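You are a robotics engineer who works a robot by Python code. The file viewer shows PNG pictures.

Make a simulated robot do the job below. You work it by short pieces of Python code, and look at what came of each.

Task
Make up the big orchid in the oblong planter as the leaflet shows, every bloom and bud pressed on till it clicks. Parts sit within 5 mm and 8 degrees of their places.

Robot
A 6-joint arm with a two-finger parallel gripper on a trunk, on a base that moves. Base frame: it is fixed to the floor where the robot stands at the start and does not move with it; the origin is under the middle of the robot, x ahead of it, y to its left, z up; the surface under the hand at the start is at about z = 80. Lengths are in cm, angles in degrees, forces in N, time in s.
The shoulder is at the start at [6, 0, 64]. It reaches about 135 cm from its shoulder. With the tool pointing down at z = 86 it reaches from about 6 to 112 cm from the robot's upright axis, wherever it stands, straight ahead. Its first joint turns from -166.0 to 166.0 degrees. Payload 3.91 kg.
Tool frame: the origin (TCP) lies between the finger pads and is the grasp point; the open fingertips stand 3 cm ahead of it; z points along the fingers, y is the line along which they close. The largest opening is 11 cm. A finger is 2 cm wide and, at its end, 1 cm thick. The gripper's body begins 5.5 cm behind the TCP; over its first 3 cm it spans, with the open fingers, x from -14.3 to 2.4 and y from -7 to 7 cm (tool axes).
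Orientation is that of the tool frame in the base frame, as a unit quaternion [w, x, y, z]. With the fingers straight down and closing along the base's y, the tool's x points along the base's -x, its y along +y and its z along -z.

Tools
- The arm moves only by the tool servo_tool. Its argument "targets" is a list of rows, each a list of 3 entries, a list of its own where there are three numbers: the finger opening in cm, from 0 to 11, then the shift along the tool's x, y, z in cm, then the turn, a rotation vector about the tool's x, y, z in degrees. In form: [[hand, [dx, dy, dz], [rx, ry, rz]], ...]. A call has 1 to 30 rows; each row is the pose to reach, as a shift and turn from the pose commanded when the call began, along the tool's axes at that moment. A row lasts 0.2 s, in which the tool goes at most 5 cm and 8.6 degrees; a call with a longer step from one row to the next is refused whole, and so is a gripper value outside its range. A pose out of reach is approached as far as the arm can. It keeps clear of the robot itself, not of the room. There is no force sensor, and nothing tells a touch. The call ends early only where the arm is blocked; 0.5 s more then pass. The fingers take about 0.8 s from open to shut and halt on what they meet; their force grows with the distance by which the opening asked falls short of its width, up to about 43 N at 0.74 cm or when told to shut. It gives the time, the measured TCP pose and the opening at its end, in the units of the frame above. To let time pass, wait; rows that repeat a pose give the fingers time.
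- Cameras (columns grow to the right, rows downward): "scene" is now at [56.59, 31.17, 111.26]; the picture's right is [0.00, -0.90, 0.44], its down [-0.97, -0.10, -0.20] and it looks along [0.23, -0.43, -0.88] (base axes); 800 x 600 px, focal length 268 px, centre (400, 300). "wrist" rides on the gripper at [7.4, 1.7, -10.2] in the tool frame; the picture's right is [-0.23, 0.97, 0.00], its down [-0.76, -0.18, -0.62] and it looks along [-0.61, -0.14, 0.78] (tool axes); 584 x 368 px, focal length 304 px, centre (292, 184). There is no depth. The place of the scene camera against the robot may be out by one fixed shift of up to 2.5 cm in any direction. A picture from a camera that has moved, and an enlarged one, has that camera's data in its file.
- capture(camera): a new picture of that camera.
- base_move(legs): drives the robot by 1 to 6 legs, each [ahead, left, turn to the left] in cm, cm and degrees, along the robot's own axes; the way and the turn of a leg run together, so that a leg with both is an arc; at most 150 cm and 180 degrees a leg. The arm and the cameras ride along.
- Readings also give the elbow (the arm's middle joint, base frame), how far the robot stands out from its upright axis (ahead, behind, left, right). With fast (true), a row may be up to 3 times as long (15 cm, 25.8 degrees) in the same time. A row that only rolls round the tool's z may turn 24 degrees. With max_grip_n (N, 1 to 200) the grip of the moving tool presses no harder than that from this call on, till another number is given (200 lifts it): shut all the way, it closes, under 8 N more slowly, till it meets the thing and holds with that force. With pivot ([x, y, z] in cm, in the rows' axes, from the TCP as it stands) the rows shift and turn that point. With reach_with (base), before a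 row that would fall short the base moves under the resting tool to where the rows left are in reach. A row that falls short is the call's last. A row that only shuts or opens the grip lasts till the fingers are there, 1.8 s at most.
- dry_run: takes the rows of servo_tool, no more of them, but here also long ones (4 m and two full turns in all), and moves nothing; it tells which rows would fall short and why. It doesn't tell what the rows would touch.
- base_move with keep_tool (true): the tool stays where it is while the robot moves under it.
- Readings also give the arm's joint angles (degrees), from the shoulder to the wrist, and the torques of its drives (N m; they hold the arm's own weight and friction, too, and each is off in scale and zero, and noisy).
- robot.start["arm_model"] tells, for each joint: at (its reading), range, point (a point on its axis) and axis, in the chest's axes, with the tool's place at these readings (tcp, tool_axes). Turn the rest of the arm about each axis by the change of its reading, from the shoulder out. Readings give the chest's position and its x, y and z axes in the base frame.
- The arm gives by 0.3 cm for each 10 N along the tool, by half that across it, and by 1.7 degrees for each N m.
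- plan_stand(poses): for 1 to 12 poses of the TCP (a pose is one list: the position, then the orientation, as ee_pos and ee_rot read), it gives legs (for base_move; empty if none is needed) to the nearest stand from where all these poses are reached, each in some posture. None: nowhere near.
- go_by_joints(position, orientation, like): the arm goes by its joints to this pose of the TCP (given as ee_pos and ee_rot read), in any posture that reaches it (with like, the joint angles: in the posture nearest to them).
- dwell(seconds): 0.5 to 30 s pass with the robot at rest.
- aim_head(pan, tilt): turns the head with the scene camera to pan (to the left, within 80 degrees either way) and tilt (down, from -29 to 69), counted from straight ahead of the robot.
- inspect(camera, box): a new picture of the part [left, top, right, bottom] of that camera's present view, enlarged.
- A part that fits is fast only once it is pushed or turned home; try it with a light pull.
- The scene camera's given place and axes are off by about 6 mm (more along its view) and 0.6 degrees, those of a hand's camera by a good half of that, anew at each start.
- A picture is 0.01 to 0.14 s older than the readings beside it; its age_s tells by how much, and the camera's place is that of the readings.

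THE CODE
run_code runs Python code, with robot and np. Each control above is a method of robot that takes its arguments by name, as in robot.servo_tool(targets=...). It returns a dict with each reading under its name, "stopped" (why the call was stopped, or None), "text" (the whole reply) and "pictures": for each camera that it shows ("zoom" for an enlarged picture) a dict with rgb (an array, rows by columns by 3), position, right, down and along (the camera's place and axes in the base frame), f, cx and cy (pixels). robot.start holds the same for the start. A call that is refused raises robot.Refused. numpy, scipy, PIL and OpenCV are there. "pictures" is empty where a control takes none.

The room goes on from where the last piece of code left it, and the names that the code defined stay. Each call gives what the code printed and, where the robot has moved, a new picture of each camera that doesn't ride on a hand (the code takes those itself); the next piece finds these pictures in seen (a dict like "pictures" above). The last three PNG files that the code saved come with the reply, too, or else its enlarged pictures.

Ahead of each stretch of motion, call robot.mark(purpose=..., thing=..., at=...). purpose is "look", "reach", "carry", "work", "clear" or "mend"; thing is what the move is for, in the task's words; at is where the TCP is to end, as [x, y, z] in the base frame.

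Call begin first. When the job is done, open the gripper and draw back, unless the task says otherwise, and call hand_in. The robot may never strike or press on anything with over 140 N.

Request:
begin()

```text
The code runs in /workdir/runs/start0.
t: 0.0
ee_pos: [42.78, 36.05, 108.22]
ee_rot: [0.0, 0.0, 1.0, 0.0]
finger_gap: 11.0
joint angles: [-44.4, -7.6, 0.0, 96.5, 0.0, 91.0, 44.4]
joint torques: [-2.1, -14.15, 1.03, -27.29, -0.22, -0.04, -0.09]
elbow: [3.98, -2.35, 123.28]
robot x, y, heading: [0.15, -0.03, -0.2]
stands out: [57.4, 30.5, 43.1, 30.5]
chest position: [6.12, 0.08, 63.96]
chest axes: [[1.0, 0.0, -0.002], [0.0, 1.0, -0.001], [0.002, 0.001, 1.0]]
head pan, tilt: [-26.0, -13.1]
at 0 s; pictures: scene
```

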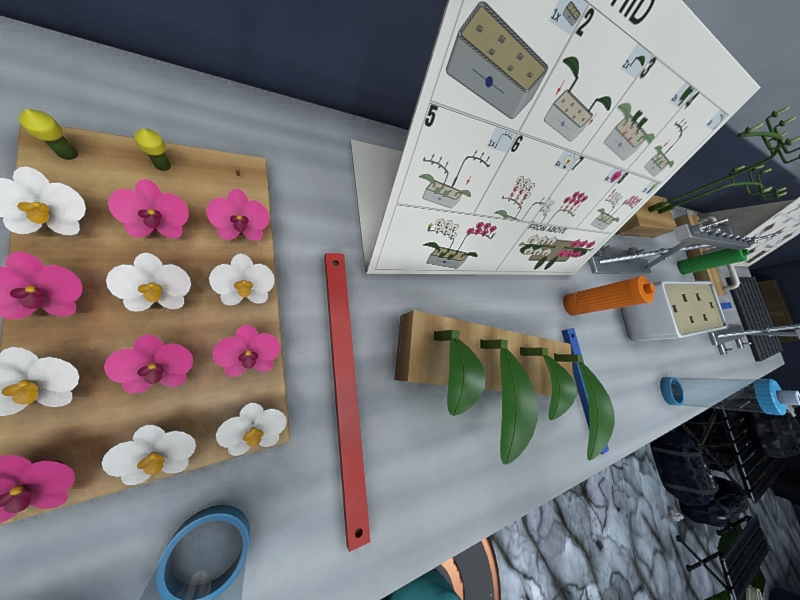

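```python
import json
from PIL import Image
s=robot.start
for k,v in s.items():
    if k not in('pictures',): print(k,':',v)
for k,p in s['pictures'].items():
    print(k,{a:(b if a!='rgb' else b.shape) for a,b in p.items()})
print([m for m in dir(robot) if not m.startswith('_')])
r=robot.capture(camera='wrist')
p=r['pictures']['wrist']
print({a:(b if a!='rgb' else b.shape) for a,b in p.items()})
Image.fromarray(p['rgb']).save('w0.png')
r=robot.inspect(camera='scene',box=[360,0,770,290])
Image.fromarray(r['pictures']['zoom']['rgb']).save('z0.png')
print({a:(b if a!='rgb' else b.shape) for a,b in r['pictures']['zoom'].items()})
```

```text
stopped : None
text : t: 0.0
ee_pos: [42.78, 36.05, 108.22]
ee_rot: [0.0, 0.0, 1.0, 0.0]
finger_gap: 11.0
joint angles: [-44.4, -7.6, 0.0, 96.5, 0.0, 91.0, 44.4]
joint torques: [-2.1, -14.15, 1.03, -27.29, -0.22, -0.04, -0.09]
elbow: [3.98, -2.35, 123.28]
robot x, y, heading: [0.15, -0.03, -0.2]
stands out: [57.4, 30.5, 43.1, 30.5]
chest position: [6.12, 0.08, 63.96]
chest axes: [[1.0, 0.0, -0.002], [0.0, 1.0, -0.001], [0.002, 0.001, 1.0]]
head pan, tilt: [-26.0, -13.1]
t : 0.0
ee_pos : [42.78, 36.05, 108.22]
ee_rot : [0.0, 0.0, 1.0, 0.0]
finger_gap : 11.0
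joint angles : [-44.4, -7.6, 0.0, 96.5, 0.0, 91.0, 44.4]
joint torques : [-2.1, -14.15, 1.03, -27.29, -0.22, -0.04, -0.09]
elbow : [3.98, -2.35, 123.28]
robot x, y, heading : [0.15, -0.03, -0.2]
stands out : [57.4, 30.5, 43.1, 30.5]
chest position : [6.12, 0.08, 63.96]
chest axes : [[1.0, 0.0, -0.002], [0.0, 1.0, -0.001], [0.002, 0.001, 1.0]]
head pan, tilt : [-26.0, -13.1]
arm_model : {'at': [-44.43, -7.61, 0.0, 96.54, -0.02, 90.98, 44.44], 'range': [[-164.0, 164.0], [-84.0, 118.0], [0.0, 0.0], [2.0, 147.0], [-164.0, 164.0], [-115.0, 115.0], [-172.0, 172.0]], 'point': [[-0.1, -0.05, -14.94], [-0.13, -0.06, 0.06], [-1.84, -1.73, 17.69], [-2.57, -2.41, 59.43], [9.85, 9.78, 64.41], [36.42, 35.83, 65.18], [36.44, 35.84, 58.18]], 'axis': [[0.002, 0.001, -1.0], [-0.7001, 0.714, -0.0007], [0.0, 0.0, 0.0], [-0.7001, 0.714, -0.0007], [0.7139, 0.7, 0.0207], [-0.7001, 0.7141, -0.0009], [0.0032, 0.0018, -1.0]], 'slides': [False, False, False, False, False, False, False], 'tcp': [36.48, 35.86, 44.68], 'tool_axes': [[-1.0, 0.0001, -0.0032], [0.0001, 1.0, 0.0018], [0.0032, 0.0018, -1.0]]}
scene {'position': array([ 56.59,  31.17, 111.26]), 'right': array([ 2.000e-04, -8.985e-01,  4.390e-01]), 'down': array([-0.9741, -0.0995, -0.2031]), 'along': array([ 0.2261, -0.4276, -0.8752]), 'f': 268.1, 'cx': 400.0, 'cy': 300.0, 'age_s': 0.031, 'rgb': (600, 800, 3)}
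wrist {'position': array([ 35.53,  37.82, 118.52]), 'right': array([2.265e-01, 9.740e-01, 1.000e-04]), 'down': array([ 0.7618, -0.1773,  0.6232]), 'along': array([ 0.607 , -0.141 , -0.7821]), 'f': 303.9, 'cx': 292.0, 'cy': 184.0, 'age_s': 0.052, 'rgb': (368, 584, 3)}
['Refused', 'start']
{'position': array([ 35.53,  37.82, 118.52]), 'right': array([2.265e-01, 9.740e-01, 1.000e-04]), 'down': array([ 0.7618, -0.1773,  0.6232]), 'along': array([ 0.607 , -0.141 , -0.7821]), 'f': 303.9, 'cx': 292.0, 'cy': 184.0, 'age_s': 0.052, 'rgb': (368, 584, 3)}
{'position': array([ 56.59,  31.17, 111.26]), 'right': array([ 2.000e-04, -8.985e-01,  4.390e-01]), 'down': array([-0.9741, -0.0995, -0.2031]), 'along': array([ 0.2261, -0.4276, -0.8752]), 'f': 523.1, 'cx': 78.0, 'cy': 585.4, 'age_s': 0.031, 'rgb': (600, 800, 3)}
at 0 s; pictures: w0.png, z0.png
```

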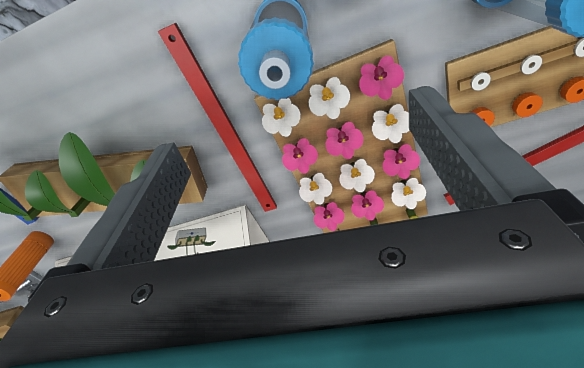

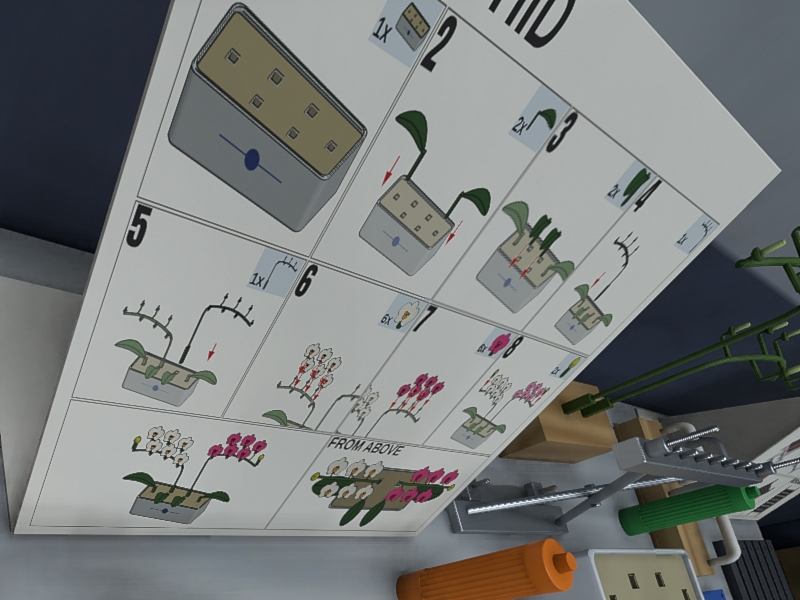

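```python
import numpy as np, cv2
from scipy.spatial.transform import Rotation as Rot
np.set_printoptions(precision=2,suppress=True,linewidth=150)
def zoom(box,name=None,cam='scene'):
    r=robot.inspect(camera=cam,box=[int(b) for b in box])
    p=r['pictures']['zoom']
    if name: Image.fromarray(p['rgb']).save(name)
    return p
def ray(p,u,v):
    d=p['along']+p['right']*(u-p['cx'])/p['f']+p['down']*(v-p['cy'])/p['f']
    return d/np.linalg.norm(d)
def onz(p,u,v,z):
    d=ray(p,u,v); return p['position']+d*(z-p['position'][2])/d[2]
def proj(p,X):
    d=np.asarray(X,float)-p['position']
    return np.stack([p['cx']+p['f']*(d@p['right'])/(d@p['along']),p['cy']+p['f']*(d@p['down'])/(d@p['along'])],-1)
S0=s['pictures']['scene']
W0=s['pictures']['wrist']
zs=[]
for i,b in enumerate([[430,0,630,150],[560,30,760,180],[370,100,570,250],[500,130,700,280],[400,180,600,330]]):
    zs.append(zoom(b,f'l{i}.png' if i in(1,2,3) else None))
for u,v in [(368,273),(573,274),(350,140),(366,272)]: print(onz(S0,u,v,80))
```

```text
[67.76 20.48 80.  ]
[ 74.11 -23.34  80.  ]
[86.79 23.67 80.  ]
[67.85 20.75 80.  ]
at 0 s; pictures: l1.png, l2.png, l3.png
```

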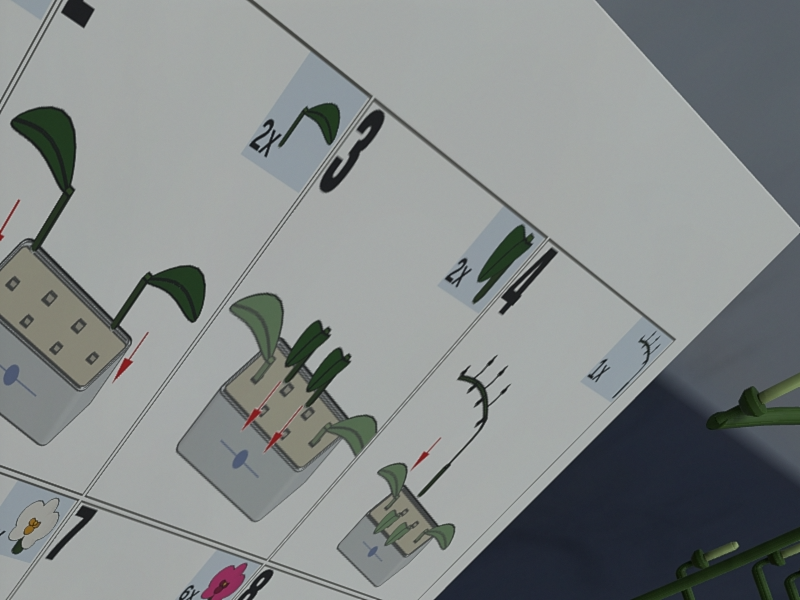

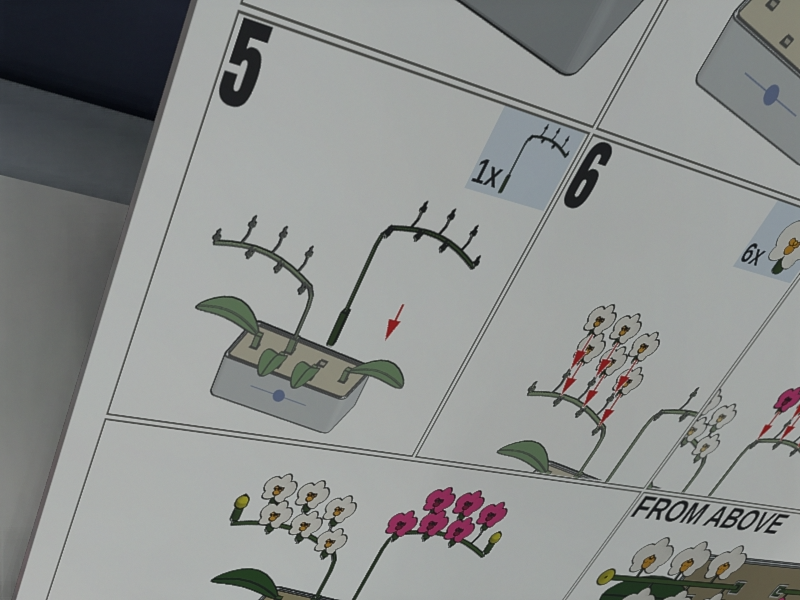

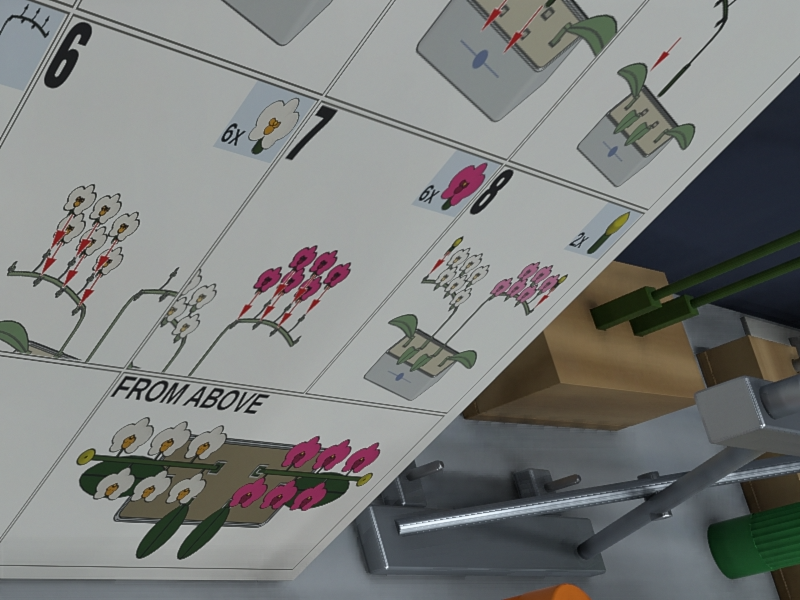

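```python
A=onz(S0,368,273,80.2);B=onz(S0,573,274,80.2)
ex=(B-A)/np.linalg.norm(B-A)
nb=np.cross([0,0,1],ex)
print(A,B,ex,nb)
def planept(p,u,v,P0,n):
    d=ray(p,u,v); return p['position']+d*((P0-p['position'])@n)/(d@n)
for tilt in [0,5,10,15,20,25]:
    ey=np.cos(np.radians(tilt))*np.array([0,0,1])+np.sin(np.radians(tilt))*nb
    n=np.cross(ex,ey)
    print(tilt,[ (round((planept(S0,u,v,A,n)-A)@ex,1),round((planept(S0,u,v,A,n)-A)@ey,1)) for u,v in [(760,87),(450,0),(683,0)]])
tiles=[]
for x0 in range(355,770,110):
    for y0 in range(0,260,85):
        tiles.append(zoom([x0,y0,min(x0+133,800),y0+100]))
print(len(tiles))
```

```text
[67.69 20.54 80.2 ] [ 74.   -22.99  80.2 ] [ 0.14 -0.99  0.  ] [ 0.99  0.14 -0.  ]
0 [(np.float64(8.6), np.float64(29.5)), (np.float64(-7.0), np.float64(26.7)), (np.float64(0.0), np.float64(29.5))]
5 [(np.float64(14.2), np.float64(29.2)), (np.float64(-5.8), np.float64(25.8)), (np.float64(3.3), np.float64(29.2))]
10 [(np.float64(19.8), np.float64(29.1)), (np.float64(-4.6), np.float64(25.1)), (np.float64(6.5), np.float64(29.1))]
15 [(np.float64(25.3), np.float64(29.3)), (np.float64(-3.5), np.float64(24.6)), (np.float64(9.8), np.float64(29.3))]
20 [(np.float64(30.9), np.float64(29.7)), (np.float64(-2.5), np.float64(24.4)), (np.float64(13.1), np.float64(29.6))]
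25 [(np.float64(36.7), np.float64(30.3)), (np.float64(-1.4), np.float64(24.3)), (np.float64(16.5), np.float64(30.2))]
16
at 0 s; pictures: 022_zoom.png, 023_zoom.png, 024_zoom.png
```

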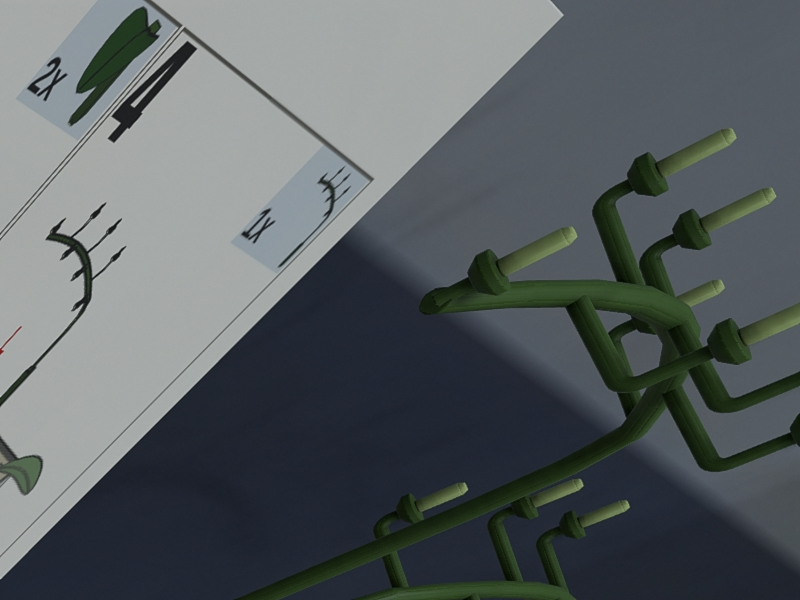

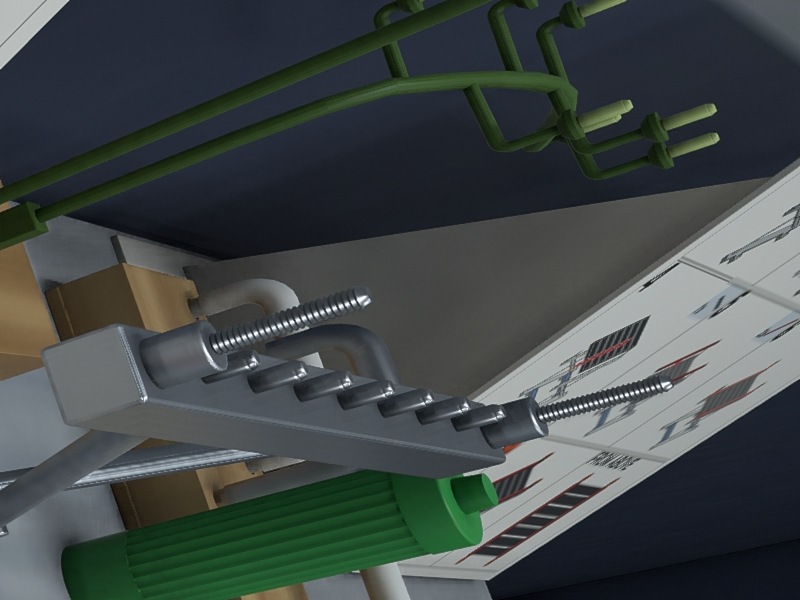

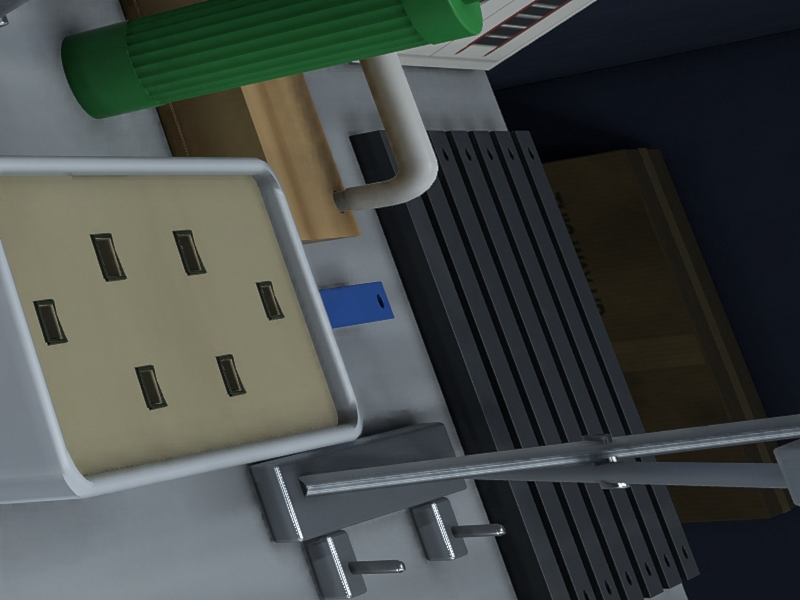

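```python
tilt=31
ey=np.cos(np.radians(tilt))*np.array([0,0,1])+np.sin(np.radians(tilt))*nb
sc=45
W,H=int(46*sc),int(33*sc)
gx,gy=np.meshgrid(np.arange(W)/sc-1,32-np.arange(H)/sc)
X=A+gx[...,None]*ex+gy[...,None]*ey
out=np.zeros((H,W,3),np.uint8)
for t in tiles:
    uv=proj(t,X).astype(np.float32)
    h,w=t['rgb'].shape[:2]
    m=(uv[...,0]>=1)&(uv[...,0]<w-1)&(uv[...,1]>=1)&(uv[...,1]<h-1)
    im=cv2.remap(t['rgb'],uv[...,0]-.5,uv[...,1]-.5,cv2.INTER_CUBIC)
    out[m]=im[m]
Image.fromarray(out).save('leaf.png')
Image.fromarray(out[H//2-120:,:W//2+60]).save('leafa.png')
Image.fromarray(out[H//2-120:,W//2-60:]).save('leafb.png')
```

```text
at 0 s; pictures: leafa.png, leafb.png
```

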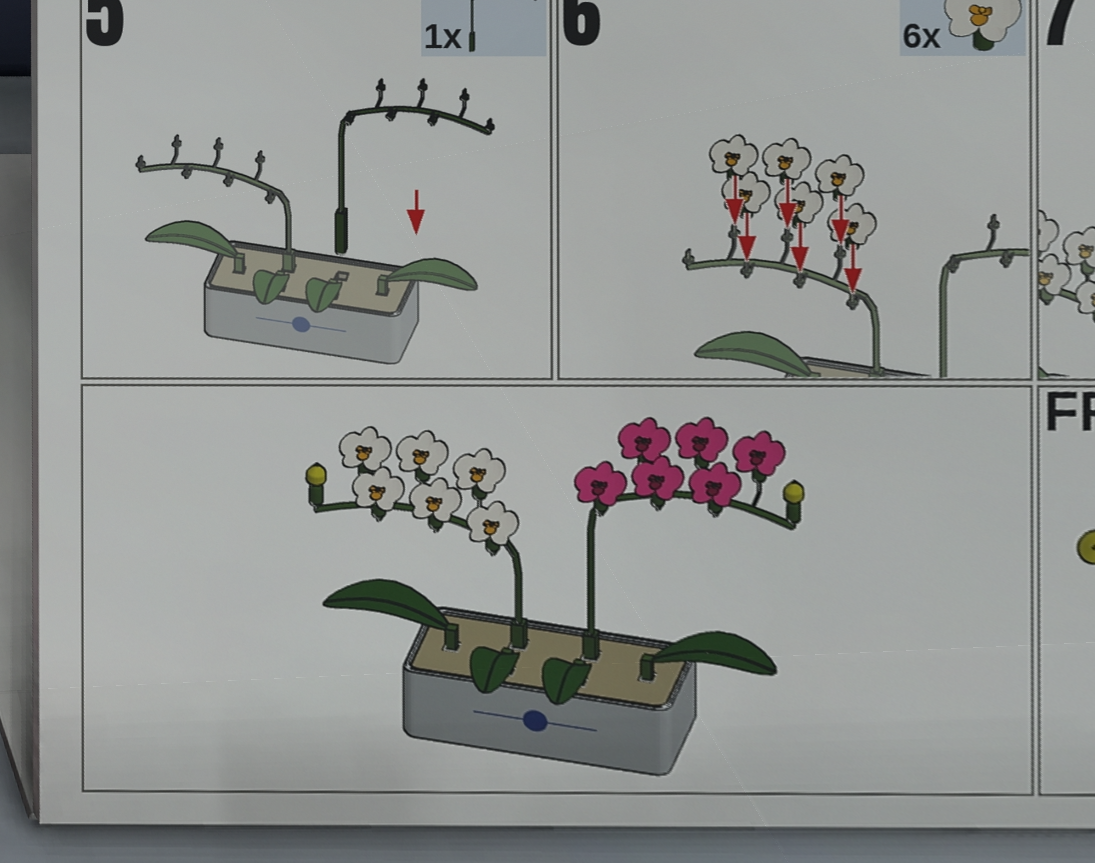

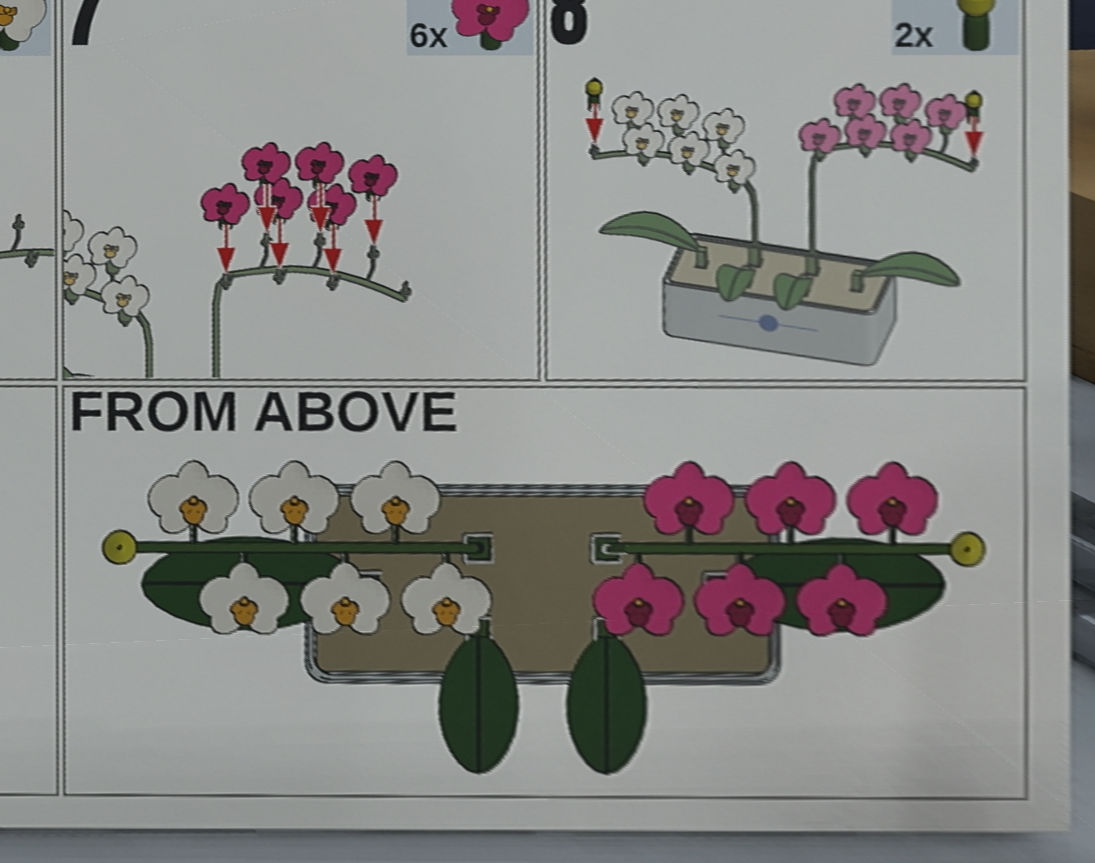

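```python
Image.fromarray(out[:H//2-60,:W//2+60]).save('leafa.png')
Image.fromarray(out[:H//2-60,W//2-60:]).save('leafb.png')
```

```text
at 0 s; pictures: leafa.png, leafb.png
```

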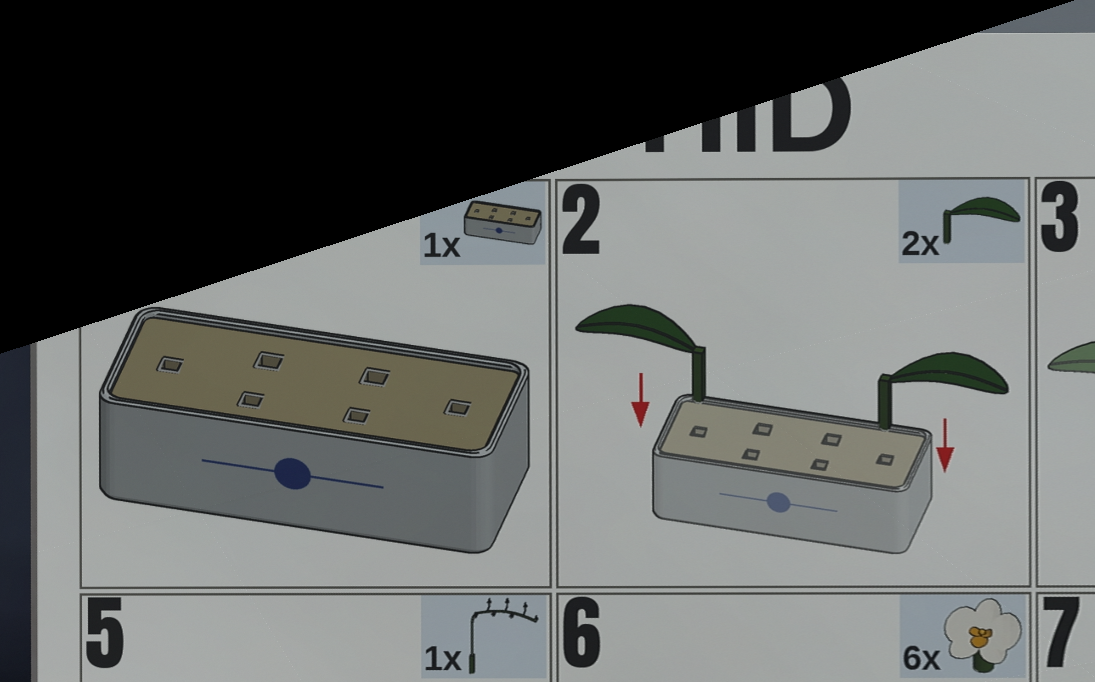

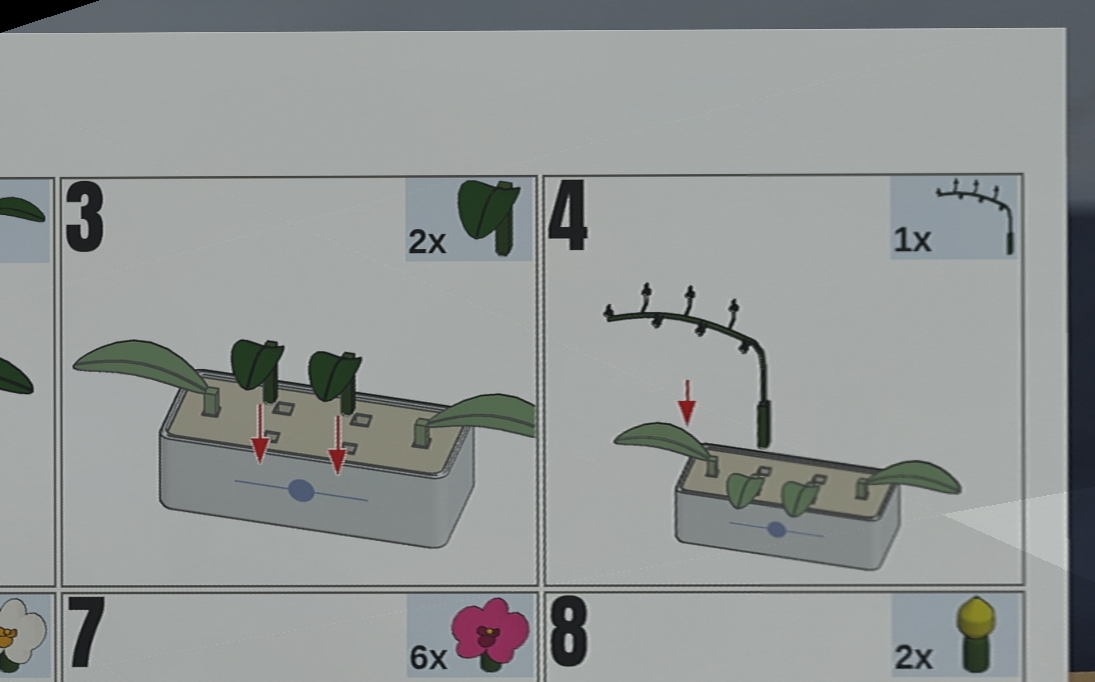

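```python
zoom([0,90,200,240],'a.png');zoom([90,330,310,495],'b.png');zoom([390,300,630,480],'c.png')
```

```text
at 0 s; pictures: a.png, b.png, c.png
```

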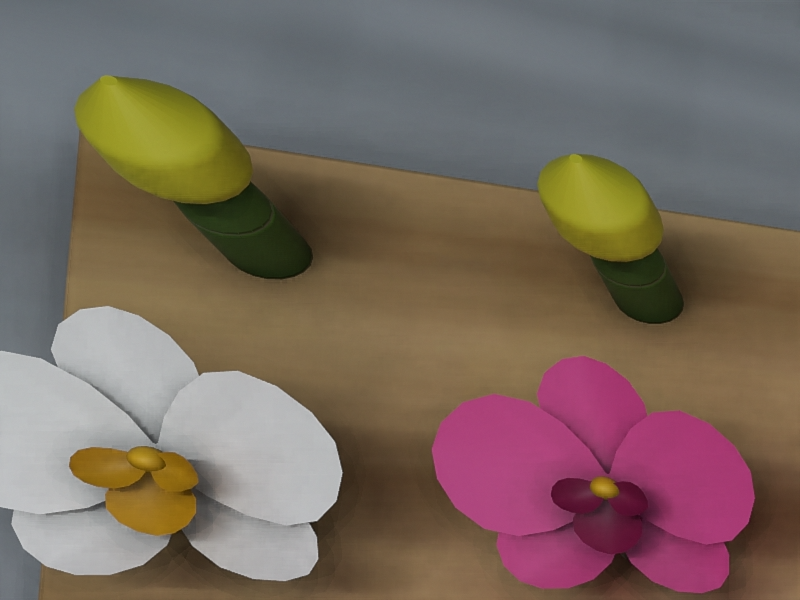

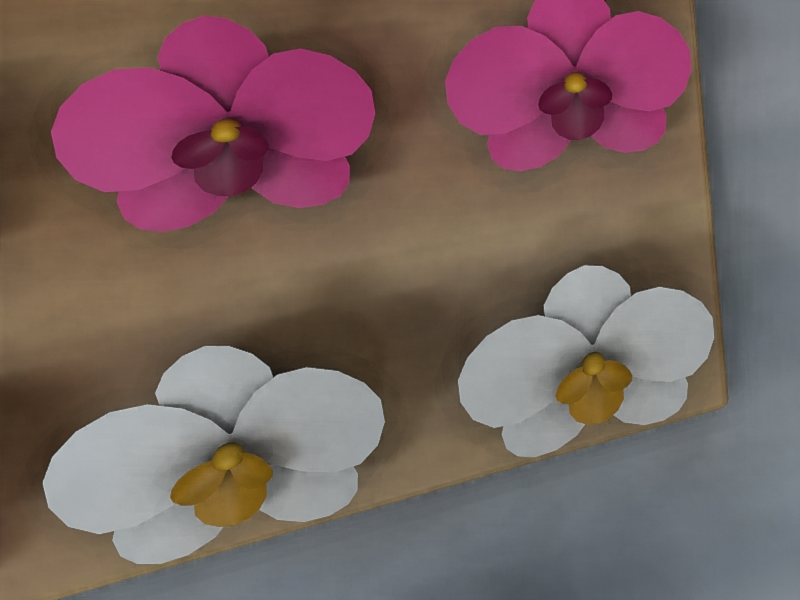

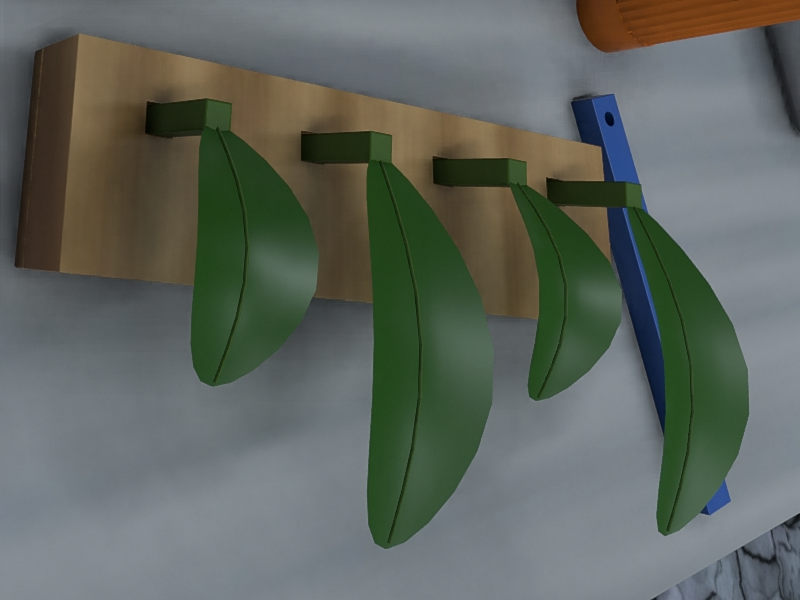

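```python
zoom([250,50,430,170],'a.png','wrist');zoom([270,130,430,235],'b.png','wrist');zoom([560,190,800,430],'c.png')
```

```text
at 0 s; pictures: a.png, b.png, c.png
```

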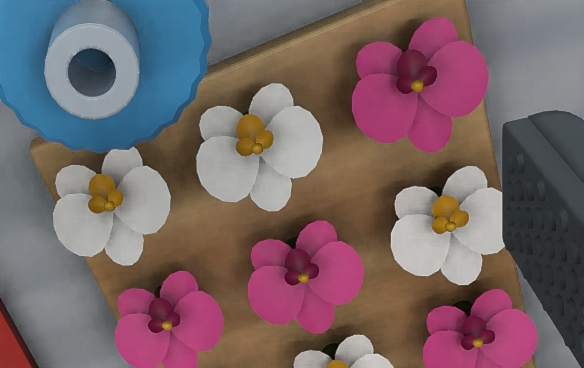

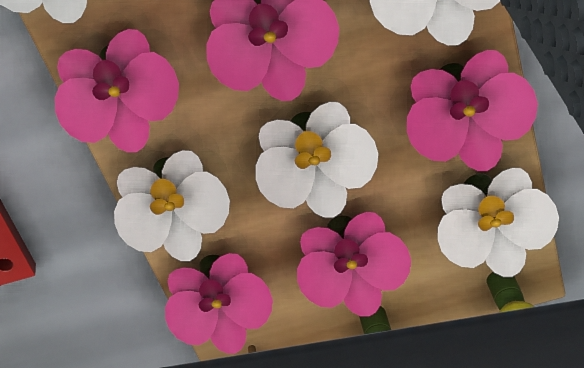

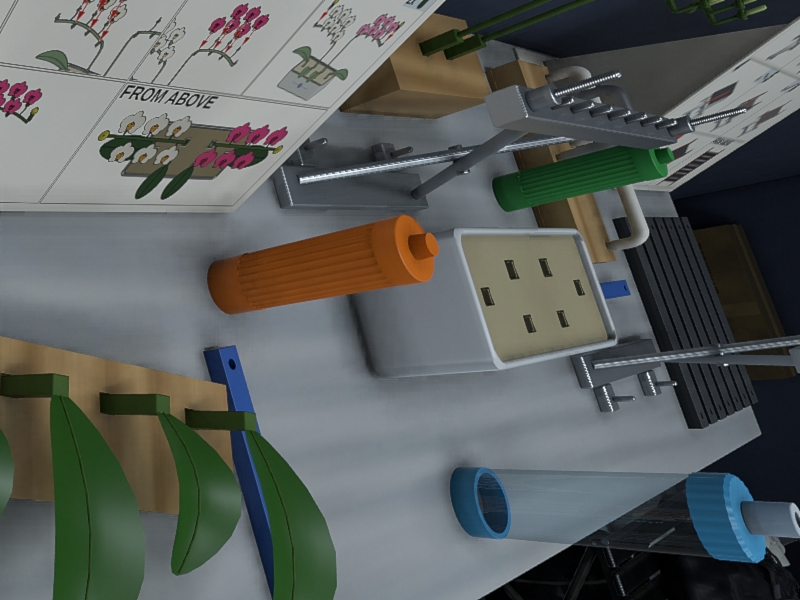

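```python
def tri(obs):
    Aa=np.zeros((3,3));bb=np.zeros(3);rs=[]
    for p,u,v in obs:
        d=ray(p,u,v);M=np.eye(3)-np.outer(d,d);Aa+=M;bb+=M@p['position'];rs.append((M,p['position']))
    X=np.linalg.solve(Aa,bb)
    return X,[round(float(np.linalg.norm(M@(X-c))),2) for M,c in rs]
for n,uv in dict(redfar=(335,263),rednear=(358,533),boardNR=(288,441),boardFR=(266,158),boardFL=(20,127),bluebot1=(205,555),leafblk=(395,380),leafblk2=(400,316),orange=(572,304),planterNL=(632,340),planterFL=(624,308),blue2=(670,391),green=(685,267),stemblk=(622,235),tableedge=(400,590),tableedge2=(783,362),rack=(600,270),rack2=(722,350)).items():
    print(n,onz(S0,*uv,80))
print(tri([(S0,335,263),(W0,269,206)]),tri([(S0,358,533),(W0,171,38)]))
print(tri([(S0,288,441),(W0,256,97)]))
print('bloom',tri([(S0,253,429),(W0,283,117)]),tri([(S0,237,216),(W0,329,215)]))
print(onz(W0,273,73,100),onz(W0,273,73,105))
```

```text
redfar [68.41 24.74 80.  ]
rednear [39.28 20.75 80.  ]
boardNR [48.91 28.36 80.  ]
boardFR [80.09 33.52 80.  ]
boardFL [76.14 51.99 80.  ]
bluebot1 [40.81 34.13 80.  ]
leafblk [54.45 16.58 80.  ]
leafblk2 [62.51 15.9  80.  ]
orange [ 67.68 -21.52  80.  ]
planterNL [ 61.4  -41.39  80.  ]
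planterFL [ 68.57 -40.61  80.  ]
blue2 [ 50.09 -53.9   80.  ]
green [ 84.81 -80.53  80.  ]
stemblk [ 87.85 -46.4   80.  ]
tableedge [32.96 15.89 80.  ]
tableedge2 [  56.71 -152.58   80.  ]
rack [ 76.55 -33.54  80.  ]
rack2 [ 60.21 -92.41  80.  ]
(array([68.  , 25.68, 81.35]), [0.66, 0.66]) (array([40.59, 22.12, 82.  ]), [0.67, 0.67])
(array([49.42, 29.18, 81.42]), [0.7, 0.7])
bloom (array([51.4 , 32.26, 84.44]), [0.73, 0.73]) (array([70.86, 35.48, 82.64]), [0.36, 0.36])
[ 41.3  35.3 100. ] [ 39.74  35.98 105.  ]
at 0 s; pictures: none, as the robot has not moved
```

```python
def q2R(q): return Rot.from_quat([q[1],q[2],q[3],q[0]]).as_matrix()
def R2q(R):
    q=Rot.from_matrix(R).as_quat(); return [float(q[3]),float(q[0]),float(q[1]),float(q[2])]
RD=q2R([0,0,1,0])
def Rz(a): return Rot.from_euler('z',a,degrees=True).as_matrix()
def Ry(a): return Rot.from_euler('y',a,degrees=True).as_matrix()
def Rx(a): return Rot.from_euler('x',a,degrees=True).as_matrix()
def down(yaw): return Rz(yaw)@RD
class St: pass
G=St(); G.p=np.array(s['ee_pos'],float); G.R=q2R(s['ee_rot']); G.g=11.0; G.last=s
LOG=[]
def upd(r):
    G.last=r; G.mp=np.array(r['ee_pos'],float); G.mR=q2R(r['ee_rot'])
upd(s)
def plan(wps,v=4.5,w=8.0,blend=4.0,acc=1.6,vend=None):
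    # wps: list of (pos,R,grip); returns smooth list of poses at 0.2 s
    P=[G.p]+[np.array(a[0],float) for a in wps]
    Rs=[G.R];gs=[G.g]
    for a in wps:
        Rs.append(Rs[-1] if a[1] is None else a[1]); gs.append(gs[-1] if a[2] is None else a[2])
    rv=[Rot.from_matrix(Rs[i].T@Rs[i+1]).as_rotvec() for i in range(len(wps))]
    L=np.array([max(np.linalg.norm(P[i+1]-P[i]),np.degrees(np.linalg.norm(rv[i]))*v/w,1e-6) for i in range(len(wps))])
    cum=np.r_[0,np.cumsum(L)];T=cum[-1]
    def lin(x):
        i=min(max(np.searchsorted(cum,x,side='right')-1,0),len(L)-1);f=np.clip((x-cum[i])/L[i],0,1)
        return P[i]+f*(P[i+1]-P[i]),Rs[i]@Rot.from_rotvec(rv[i]*f).as_matrix(),gs[i]+f*(gs[i+1]-gs[i])
    def at(x):
        h=min(blend,x,T-x)
        p,R,g=lin(x)
        if h>1e-6: p=np.mean([lin(x+h*k)[0] for k in np.linspace(-1,1,9)],0)
        return p,R,g
    xs=np.linspace(0,T,400);ve=vend if vend else 0.35*acc
    vel=np.minimum(v,np.minimum(np.sqrt((0.35*acc)**2+2*acc*xs),np.sqrt(ve**2+2*acc*(T-xs))))
    tt=np.r_[0,np.cumsum(np.diff(xs)/((vel[1:]+vel[:-1])/2))]
    n=max(1,int(np.ceil(tt[-1])))
    return [at(np.interp(tt[-1]*k/n,tt,xs)) for k in range(1,n+1)]
def torows(poses,p0,R0):
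    return [[float(np.clip(g,0,11)),[float(x) for x in R0.T@(p-p0)],[float(x) for x in np.degrees(Rot.from_matrix(R0.T@R).as_rotvec())]] for p,R,g in poses]
def run(poses,**kw):
    for i in range(0,len(poses),30):
        ch=poses[i:i+30]
        r=robot.servo_tool(targets=torows(ch,G.p,G.R),**kw)
        G.p,G.R,G.g=ch[-1][0].copy(),ch[-1][1].copy(),ch[-1][2]
        upd(r)
        if r['stopped']:
            print('STOPPED',r['stopped'],r['text']); G.p,G.R=G.mp.copy(),G.mR.copy(); break
    e=np.degrees(Rot.from_matrix(G.mR@G.R.T).as_rotvec())
    print('t',r['t'],'pos',G.mp,'err',G.mp-G.p,'rot err',e,'gap',r['finger_gap'])
    return r
def move(wps,v=4.5,w=8.0,blend=4.0,acc=1.6,vend=None,**kw): return run(plan(wps,v,w,blend,acc,vend),**kw)
def snap(cam,name=None):
    r=robot.capture(camera=cam);p=r['pictures'][cam]
    p['ee']=(G.mp.copy(),G.mR.copy());p['cam']=cam
    if name: Image.fromarray(p['rgb']).save(name)
    return p
def zoom(box,name=None,cam='scene'):
    r=robot.inspect(camera=cam,box=[int(round(b)) for b in box])
    p=r['pictures']['zoom'];p['ee']=(G.mp.copy(),G.mR.copy());p['cam']=cam
    if name: Image.fromarray(p['rgb']).save(name)
    return p
for p,c in((S0,'scene'),(W0,'wrist')): p['ee']=(G.mp.copy(),G.mR.copy());p['cam']=c
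robot.mark(purpose='look',thing='leaves, planter and stems',at=[50,-12,122])
r=move([([43,35,116],None,None),([46,20,122],None,None),([50,-12,122],None,None)])
print(r['text']); print(r['pictures'].keys())
S1=snap('scene');W1=snap('wrist','w.png')
print(G.mR.T@(S1['position']-G.mp))
```

```text
t 4.4 pos [ 49.99 -12.2  122.29] err [-0.01 -0.2   0.29] rot err [0.   0.11 0.  ] gap 11.0
t: 4.4
ee_pos: [49.99, -12.2, 122.29]
ee_rot: [-0.001, 0.0, 1.0, 0.0]
finger_gap: 11.0
joint angles: [15.6, -10.1, 0.0, 83.8, 0.0, 106.3, -15.6]
joint torques: [-2.18, -11.12, 1.78, -25.51, 0.01, -0.09, -0.17]
elbow: [0.24, 1.59, 122.88]
joints allow a turn about the tool's z of: [160.0, -130.0]
robot x, y, heading: [0.15, -0.03, -0.2]
stands out: [64.4, 30.5, 30.5, 30.5]
chest position: [6.14, 0.03, 63.95]
chest axes: [[1.0, 0.0, -0.002], [0.0, 1.0, 0.0003], [0.002, -0.0003, 1.0]]
head pan, tilt: [-26.0, -13.1]
dict_keys([])
[-13.6   -4.92  -2.97]
at 4 s; pictures: scene, w.png
```

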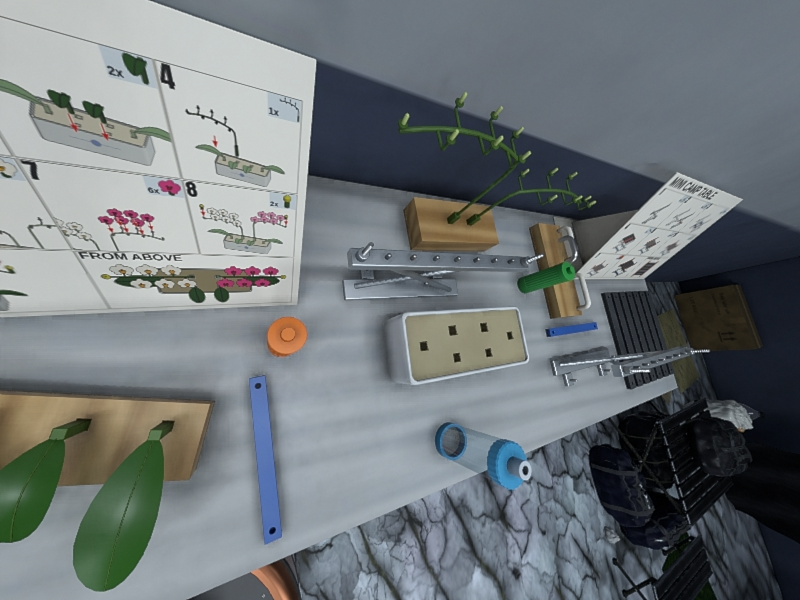

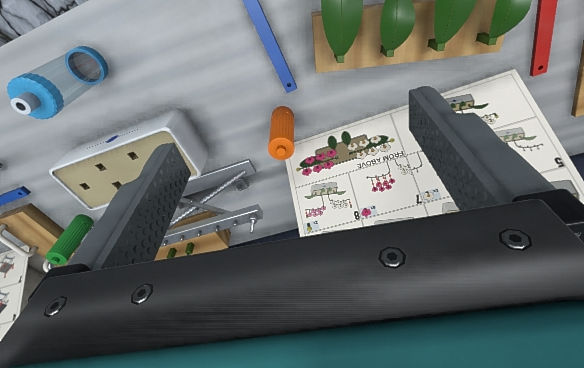

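```python
np.set_printoptions(precision=3,suppress=True,linewidth=150)
def camR(p): return np.stack([p['right'],p['down'],p['along']],1)
for S,Wc in((S0,W0),(S1,W1)):
    ep,eR=S['ee']
    print(eR.T@(S['position']-ep),eR.T@(Wc['position']-ep),camR(Wc).T@(S['position']-Wc['position']))
    print(Rot.from_matrix(eR.T@camR(S)).as_rotvec(degrees=True),Rot.from_matrix(eR.T@camR(Wc)).as_rotvec(degrees=True))
Z1a=zoom([370,270,560,412],'a.png');Z1b=zoom([380,80,620,260],'b.png');Z1c=zoom([0,370,280,600],'c.png')
```

```text
[-13.81  -4.88  -3.04] [  7.25   1.77 -10.3 ] [-1.708 12.698 19.399]
[ 30.606  10.331 -90.873] [-27.419 -34.512  98.716]
[-13.604  -4.92   -2.967] [  7.53    1.76  -10.215] [-1.717 12.76  19.443]
[ 30.644  10.279 -90.86 ] [-27.421 -34.537  98.714]
at 4 s; pictures: a.png, b.png, c.png
```

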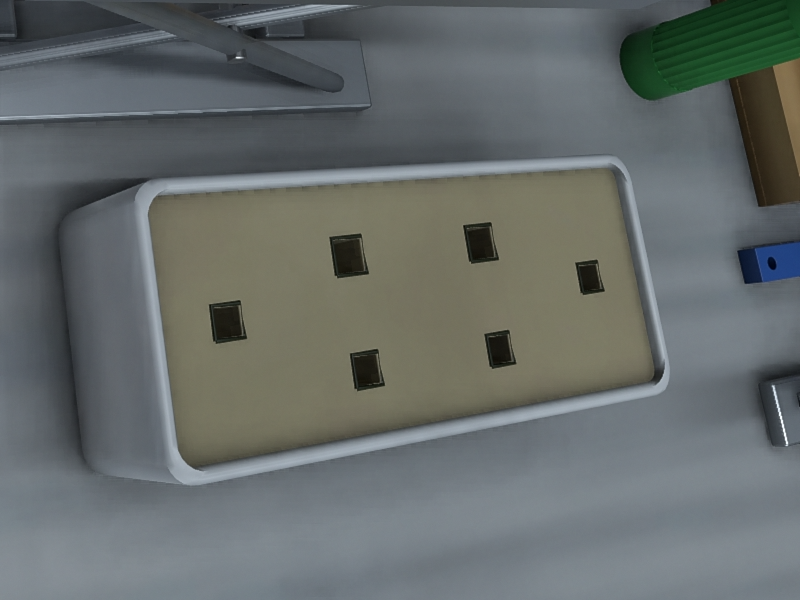

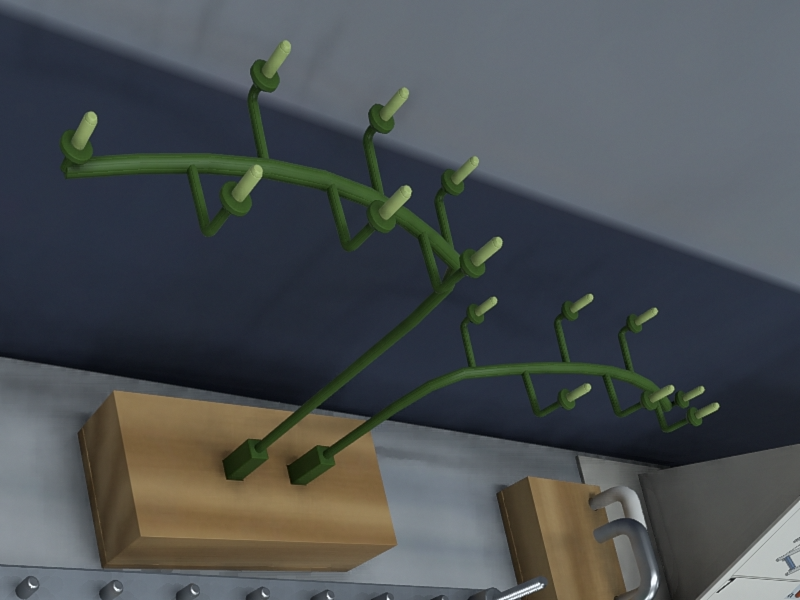

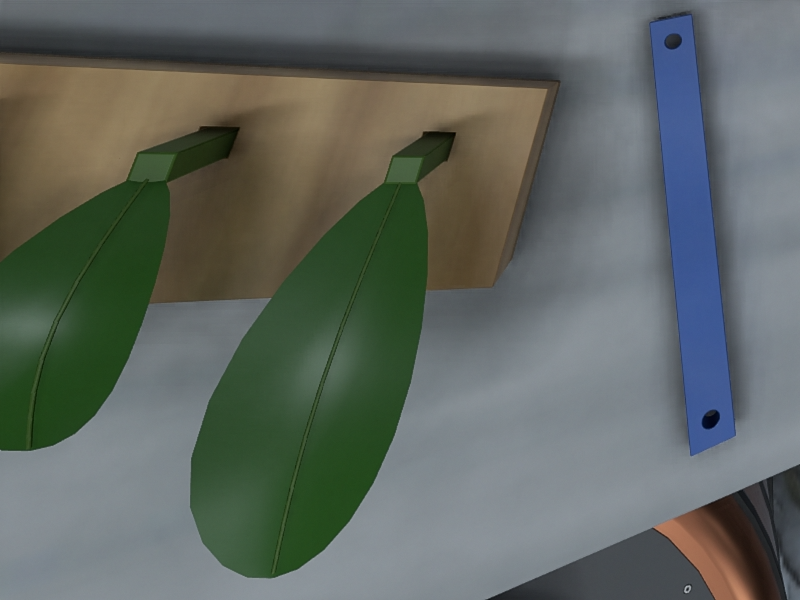

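```python
robot.mark(purpose='look',thing='fingers and leaves',at=[50,-12,122])
r=robot.aim_head(pan=0,tilt=40);upd(r);print(r['text'])
S2=snap('scene');W2=snap('wrist')
print(G.mR.T@(S2['position']-G.mp),G.mR.T@camR(S2))
```

```text
t: 5.9
ee_pos: [49.99, -12.19, 122.3]
ee_rot: [-0.001, 0.0, 1.0, 0.0]
finger_gap: 11.0
joint angles: [15.6, -10.1, 0.0, 83.8, 0.0, 106.3, -15.6]
joint torques: [-1.85, -10.29, 1.81, -25.24, 0.08, 0.01, -0.2]
elbow: [0.24, 1.59, 122.88]
robot x, y, heading: [0.15, -0.03, -0.2]
stands out: [61.0, 30.5, 30.5, 30.5]
chest position: [6.14, 0.03, 63.95]
chest axes: [[1.0, 0.0, -0.002], [0.0, 1.0, 0.0003], [0.002, -0.0003, 1.0]]
head pan, tilt: [-5.1, 29.7]
cut short: leg 1
[-4.607 -1.04  -1.329] [[ 0.     0.869  0.495]
 [-0.996  0.044 -0.076]
 [-0.088 -0.494  0.865]]
at 6 s; pictures: scene
```

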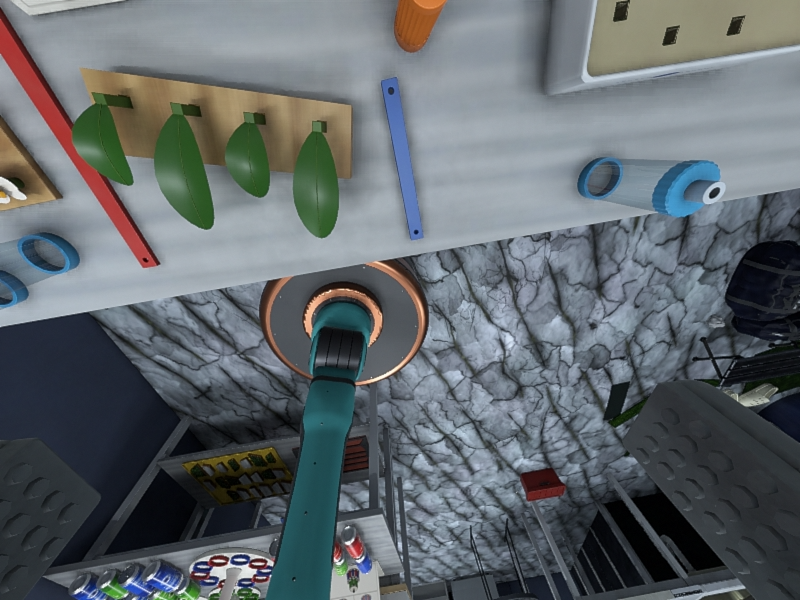

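```python
Z2=[zoom([60,50,360,275]),zoom([540,0,800,195])]
r=robot.aim_head(pan=0,tilt=20);upd(r);print(r['text'])
S3=snap('scene');W3=snap('wrist','w.png')
print(G.mR.T@(S3['position']-G.mp),G.mR.T@camR(S3))
print(G.mR.T@(W3['position']-G.mp))
```

```text
t: 7.0
ee_pos: [49.99, -12.19, 122.3]
ee_rot: [-0.001, 0.0, 1.0, 0.0]
finger_gap: 11.0
joint angles: [15.6, -10.1, 0.0, 83.8, 0.0, 106.3, -15.6]
joint torques: [-2.57, -10.83, 2.05, -24.95, 0.16, 0.08, -0.23]
elbow: [0.24, 1.59, 122.88]
robot x, y, heading: [0.15, -0.03, -0.2]
stands out: [61.5, 30.5, 30.5, 30.5]
chest position: [6.14, 0.03, 63.95]
chest axes: [[1.0, 0.0, -0.002], [0.0, 1.0, 0.0003], [0.002, -0.0003, 1.0]]
head pan, tilt: [0.0, 20.0]
[-6.648  0.    -0.813] [[ 0.     0.94   0.342]
 [-1.    -0.     0.001]
 [ 0.001 -0.342  0.94 ]]
[  7.53    1.75  -10.215]
at 7 s; pictures: scene, w.png
```

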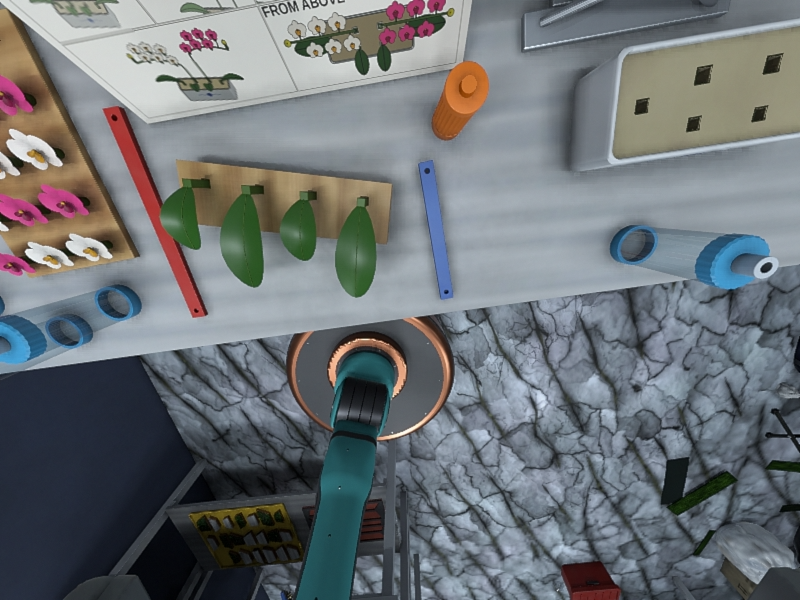

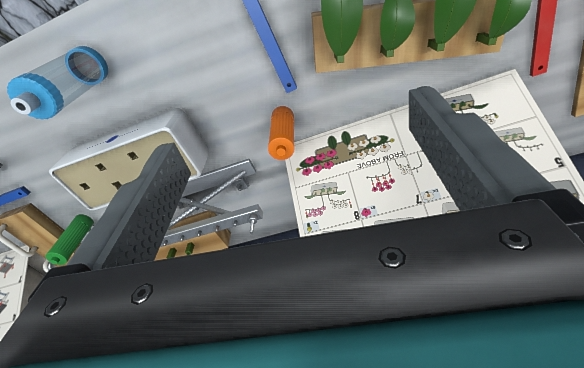

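```python
import time
SZ={'scene':(800,600),'wrist':(584,368)}
def mosaic(cam,k=4,box=None):
    # returns a picture dict of the whole view (or box) enlarged k times
    base=snap(cam);w,h=SZ[cam]
    x0,y0,x1,y1=box or (0,0,w,h)
    tw,th=w//k,h//k
    big=cv2.resize(base['rgb'],(w*k,h*k),interpolation=cv2.INTER_CUBIC)
    xs=sorted(set(min(x,w-tw) for x in range(x0,x1,tw)));ys=sorted(set(min(y,h-th) for y in range(y0,y1,th)))
    for x in xs:
        for y in ys:
            z=zoom([x,y,x+tw,y+th],cam=cam)
            big[y*k:(y+th)*k,x*k:(x+tw)*k]=z['rgb']
    q=dict(base);q['rgb']=big;q['f']=base['f']*k;q['cx']=base['cx']*k;q['cy']=base['cy']*k
    return q
t0=time.time()
z=zoom([100,100,300,250]);print(z['f'],z['cx'],z['cy'],z['rgb'].shape,time.time()-t0)
z=zoom([146,92,292,184],cam='wrist');print(z['f'],z['cx'],z['cy'],z['rgb'].shape,time.time()-t0)
MS3=mosaic('scene',4,(0,0,800,450));MW3=mosaic('wrist',4,(0,0,584,270));print(time.time()-t0)
Image.fromarray(MW3['rgb'][:1100,:1200]).save('a.png');Image.fromarray(MW3['rgb'][:1100,1136:]).save('b.png')
```

```text
1072.4 1200.0 800.0 (600, 800, 3) 1.4398112297058105
1215.5 584.0 368.0 (368, 584, 3) 2.1979610919952393
21.986992835998535
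at 7 s; pictures: a.png, b.png
```

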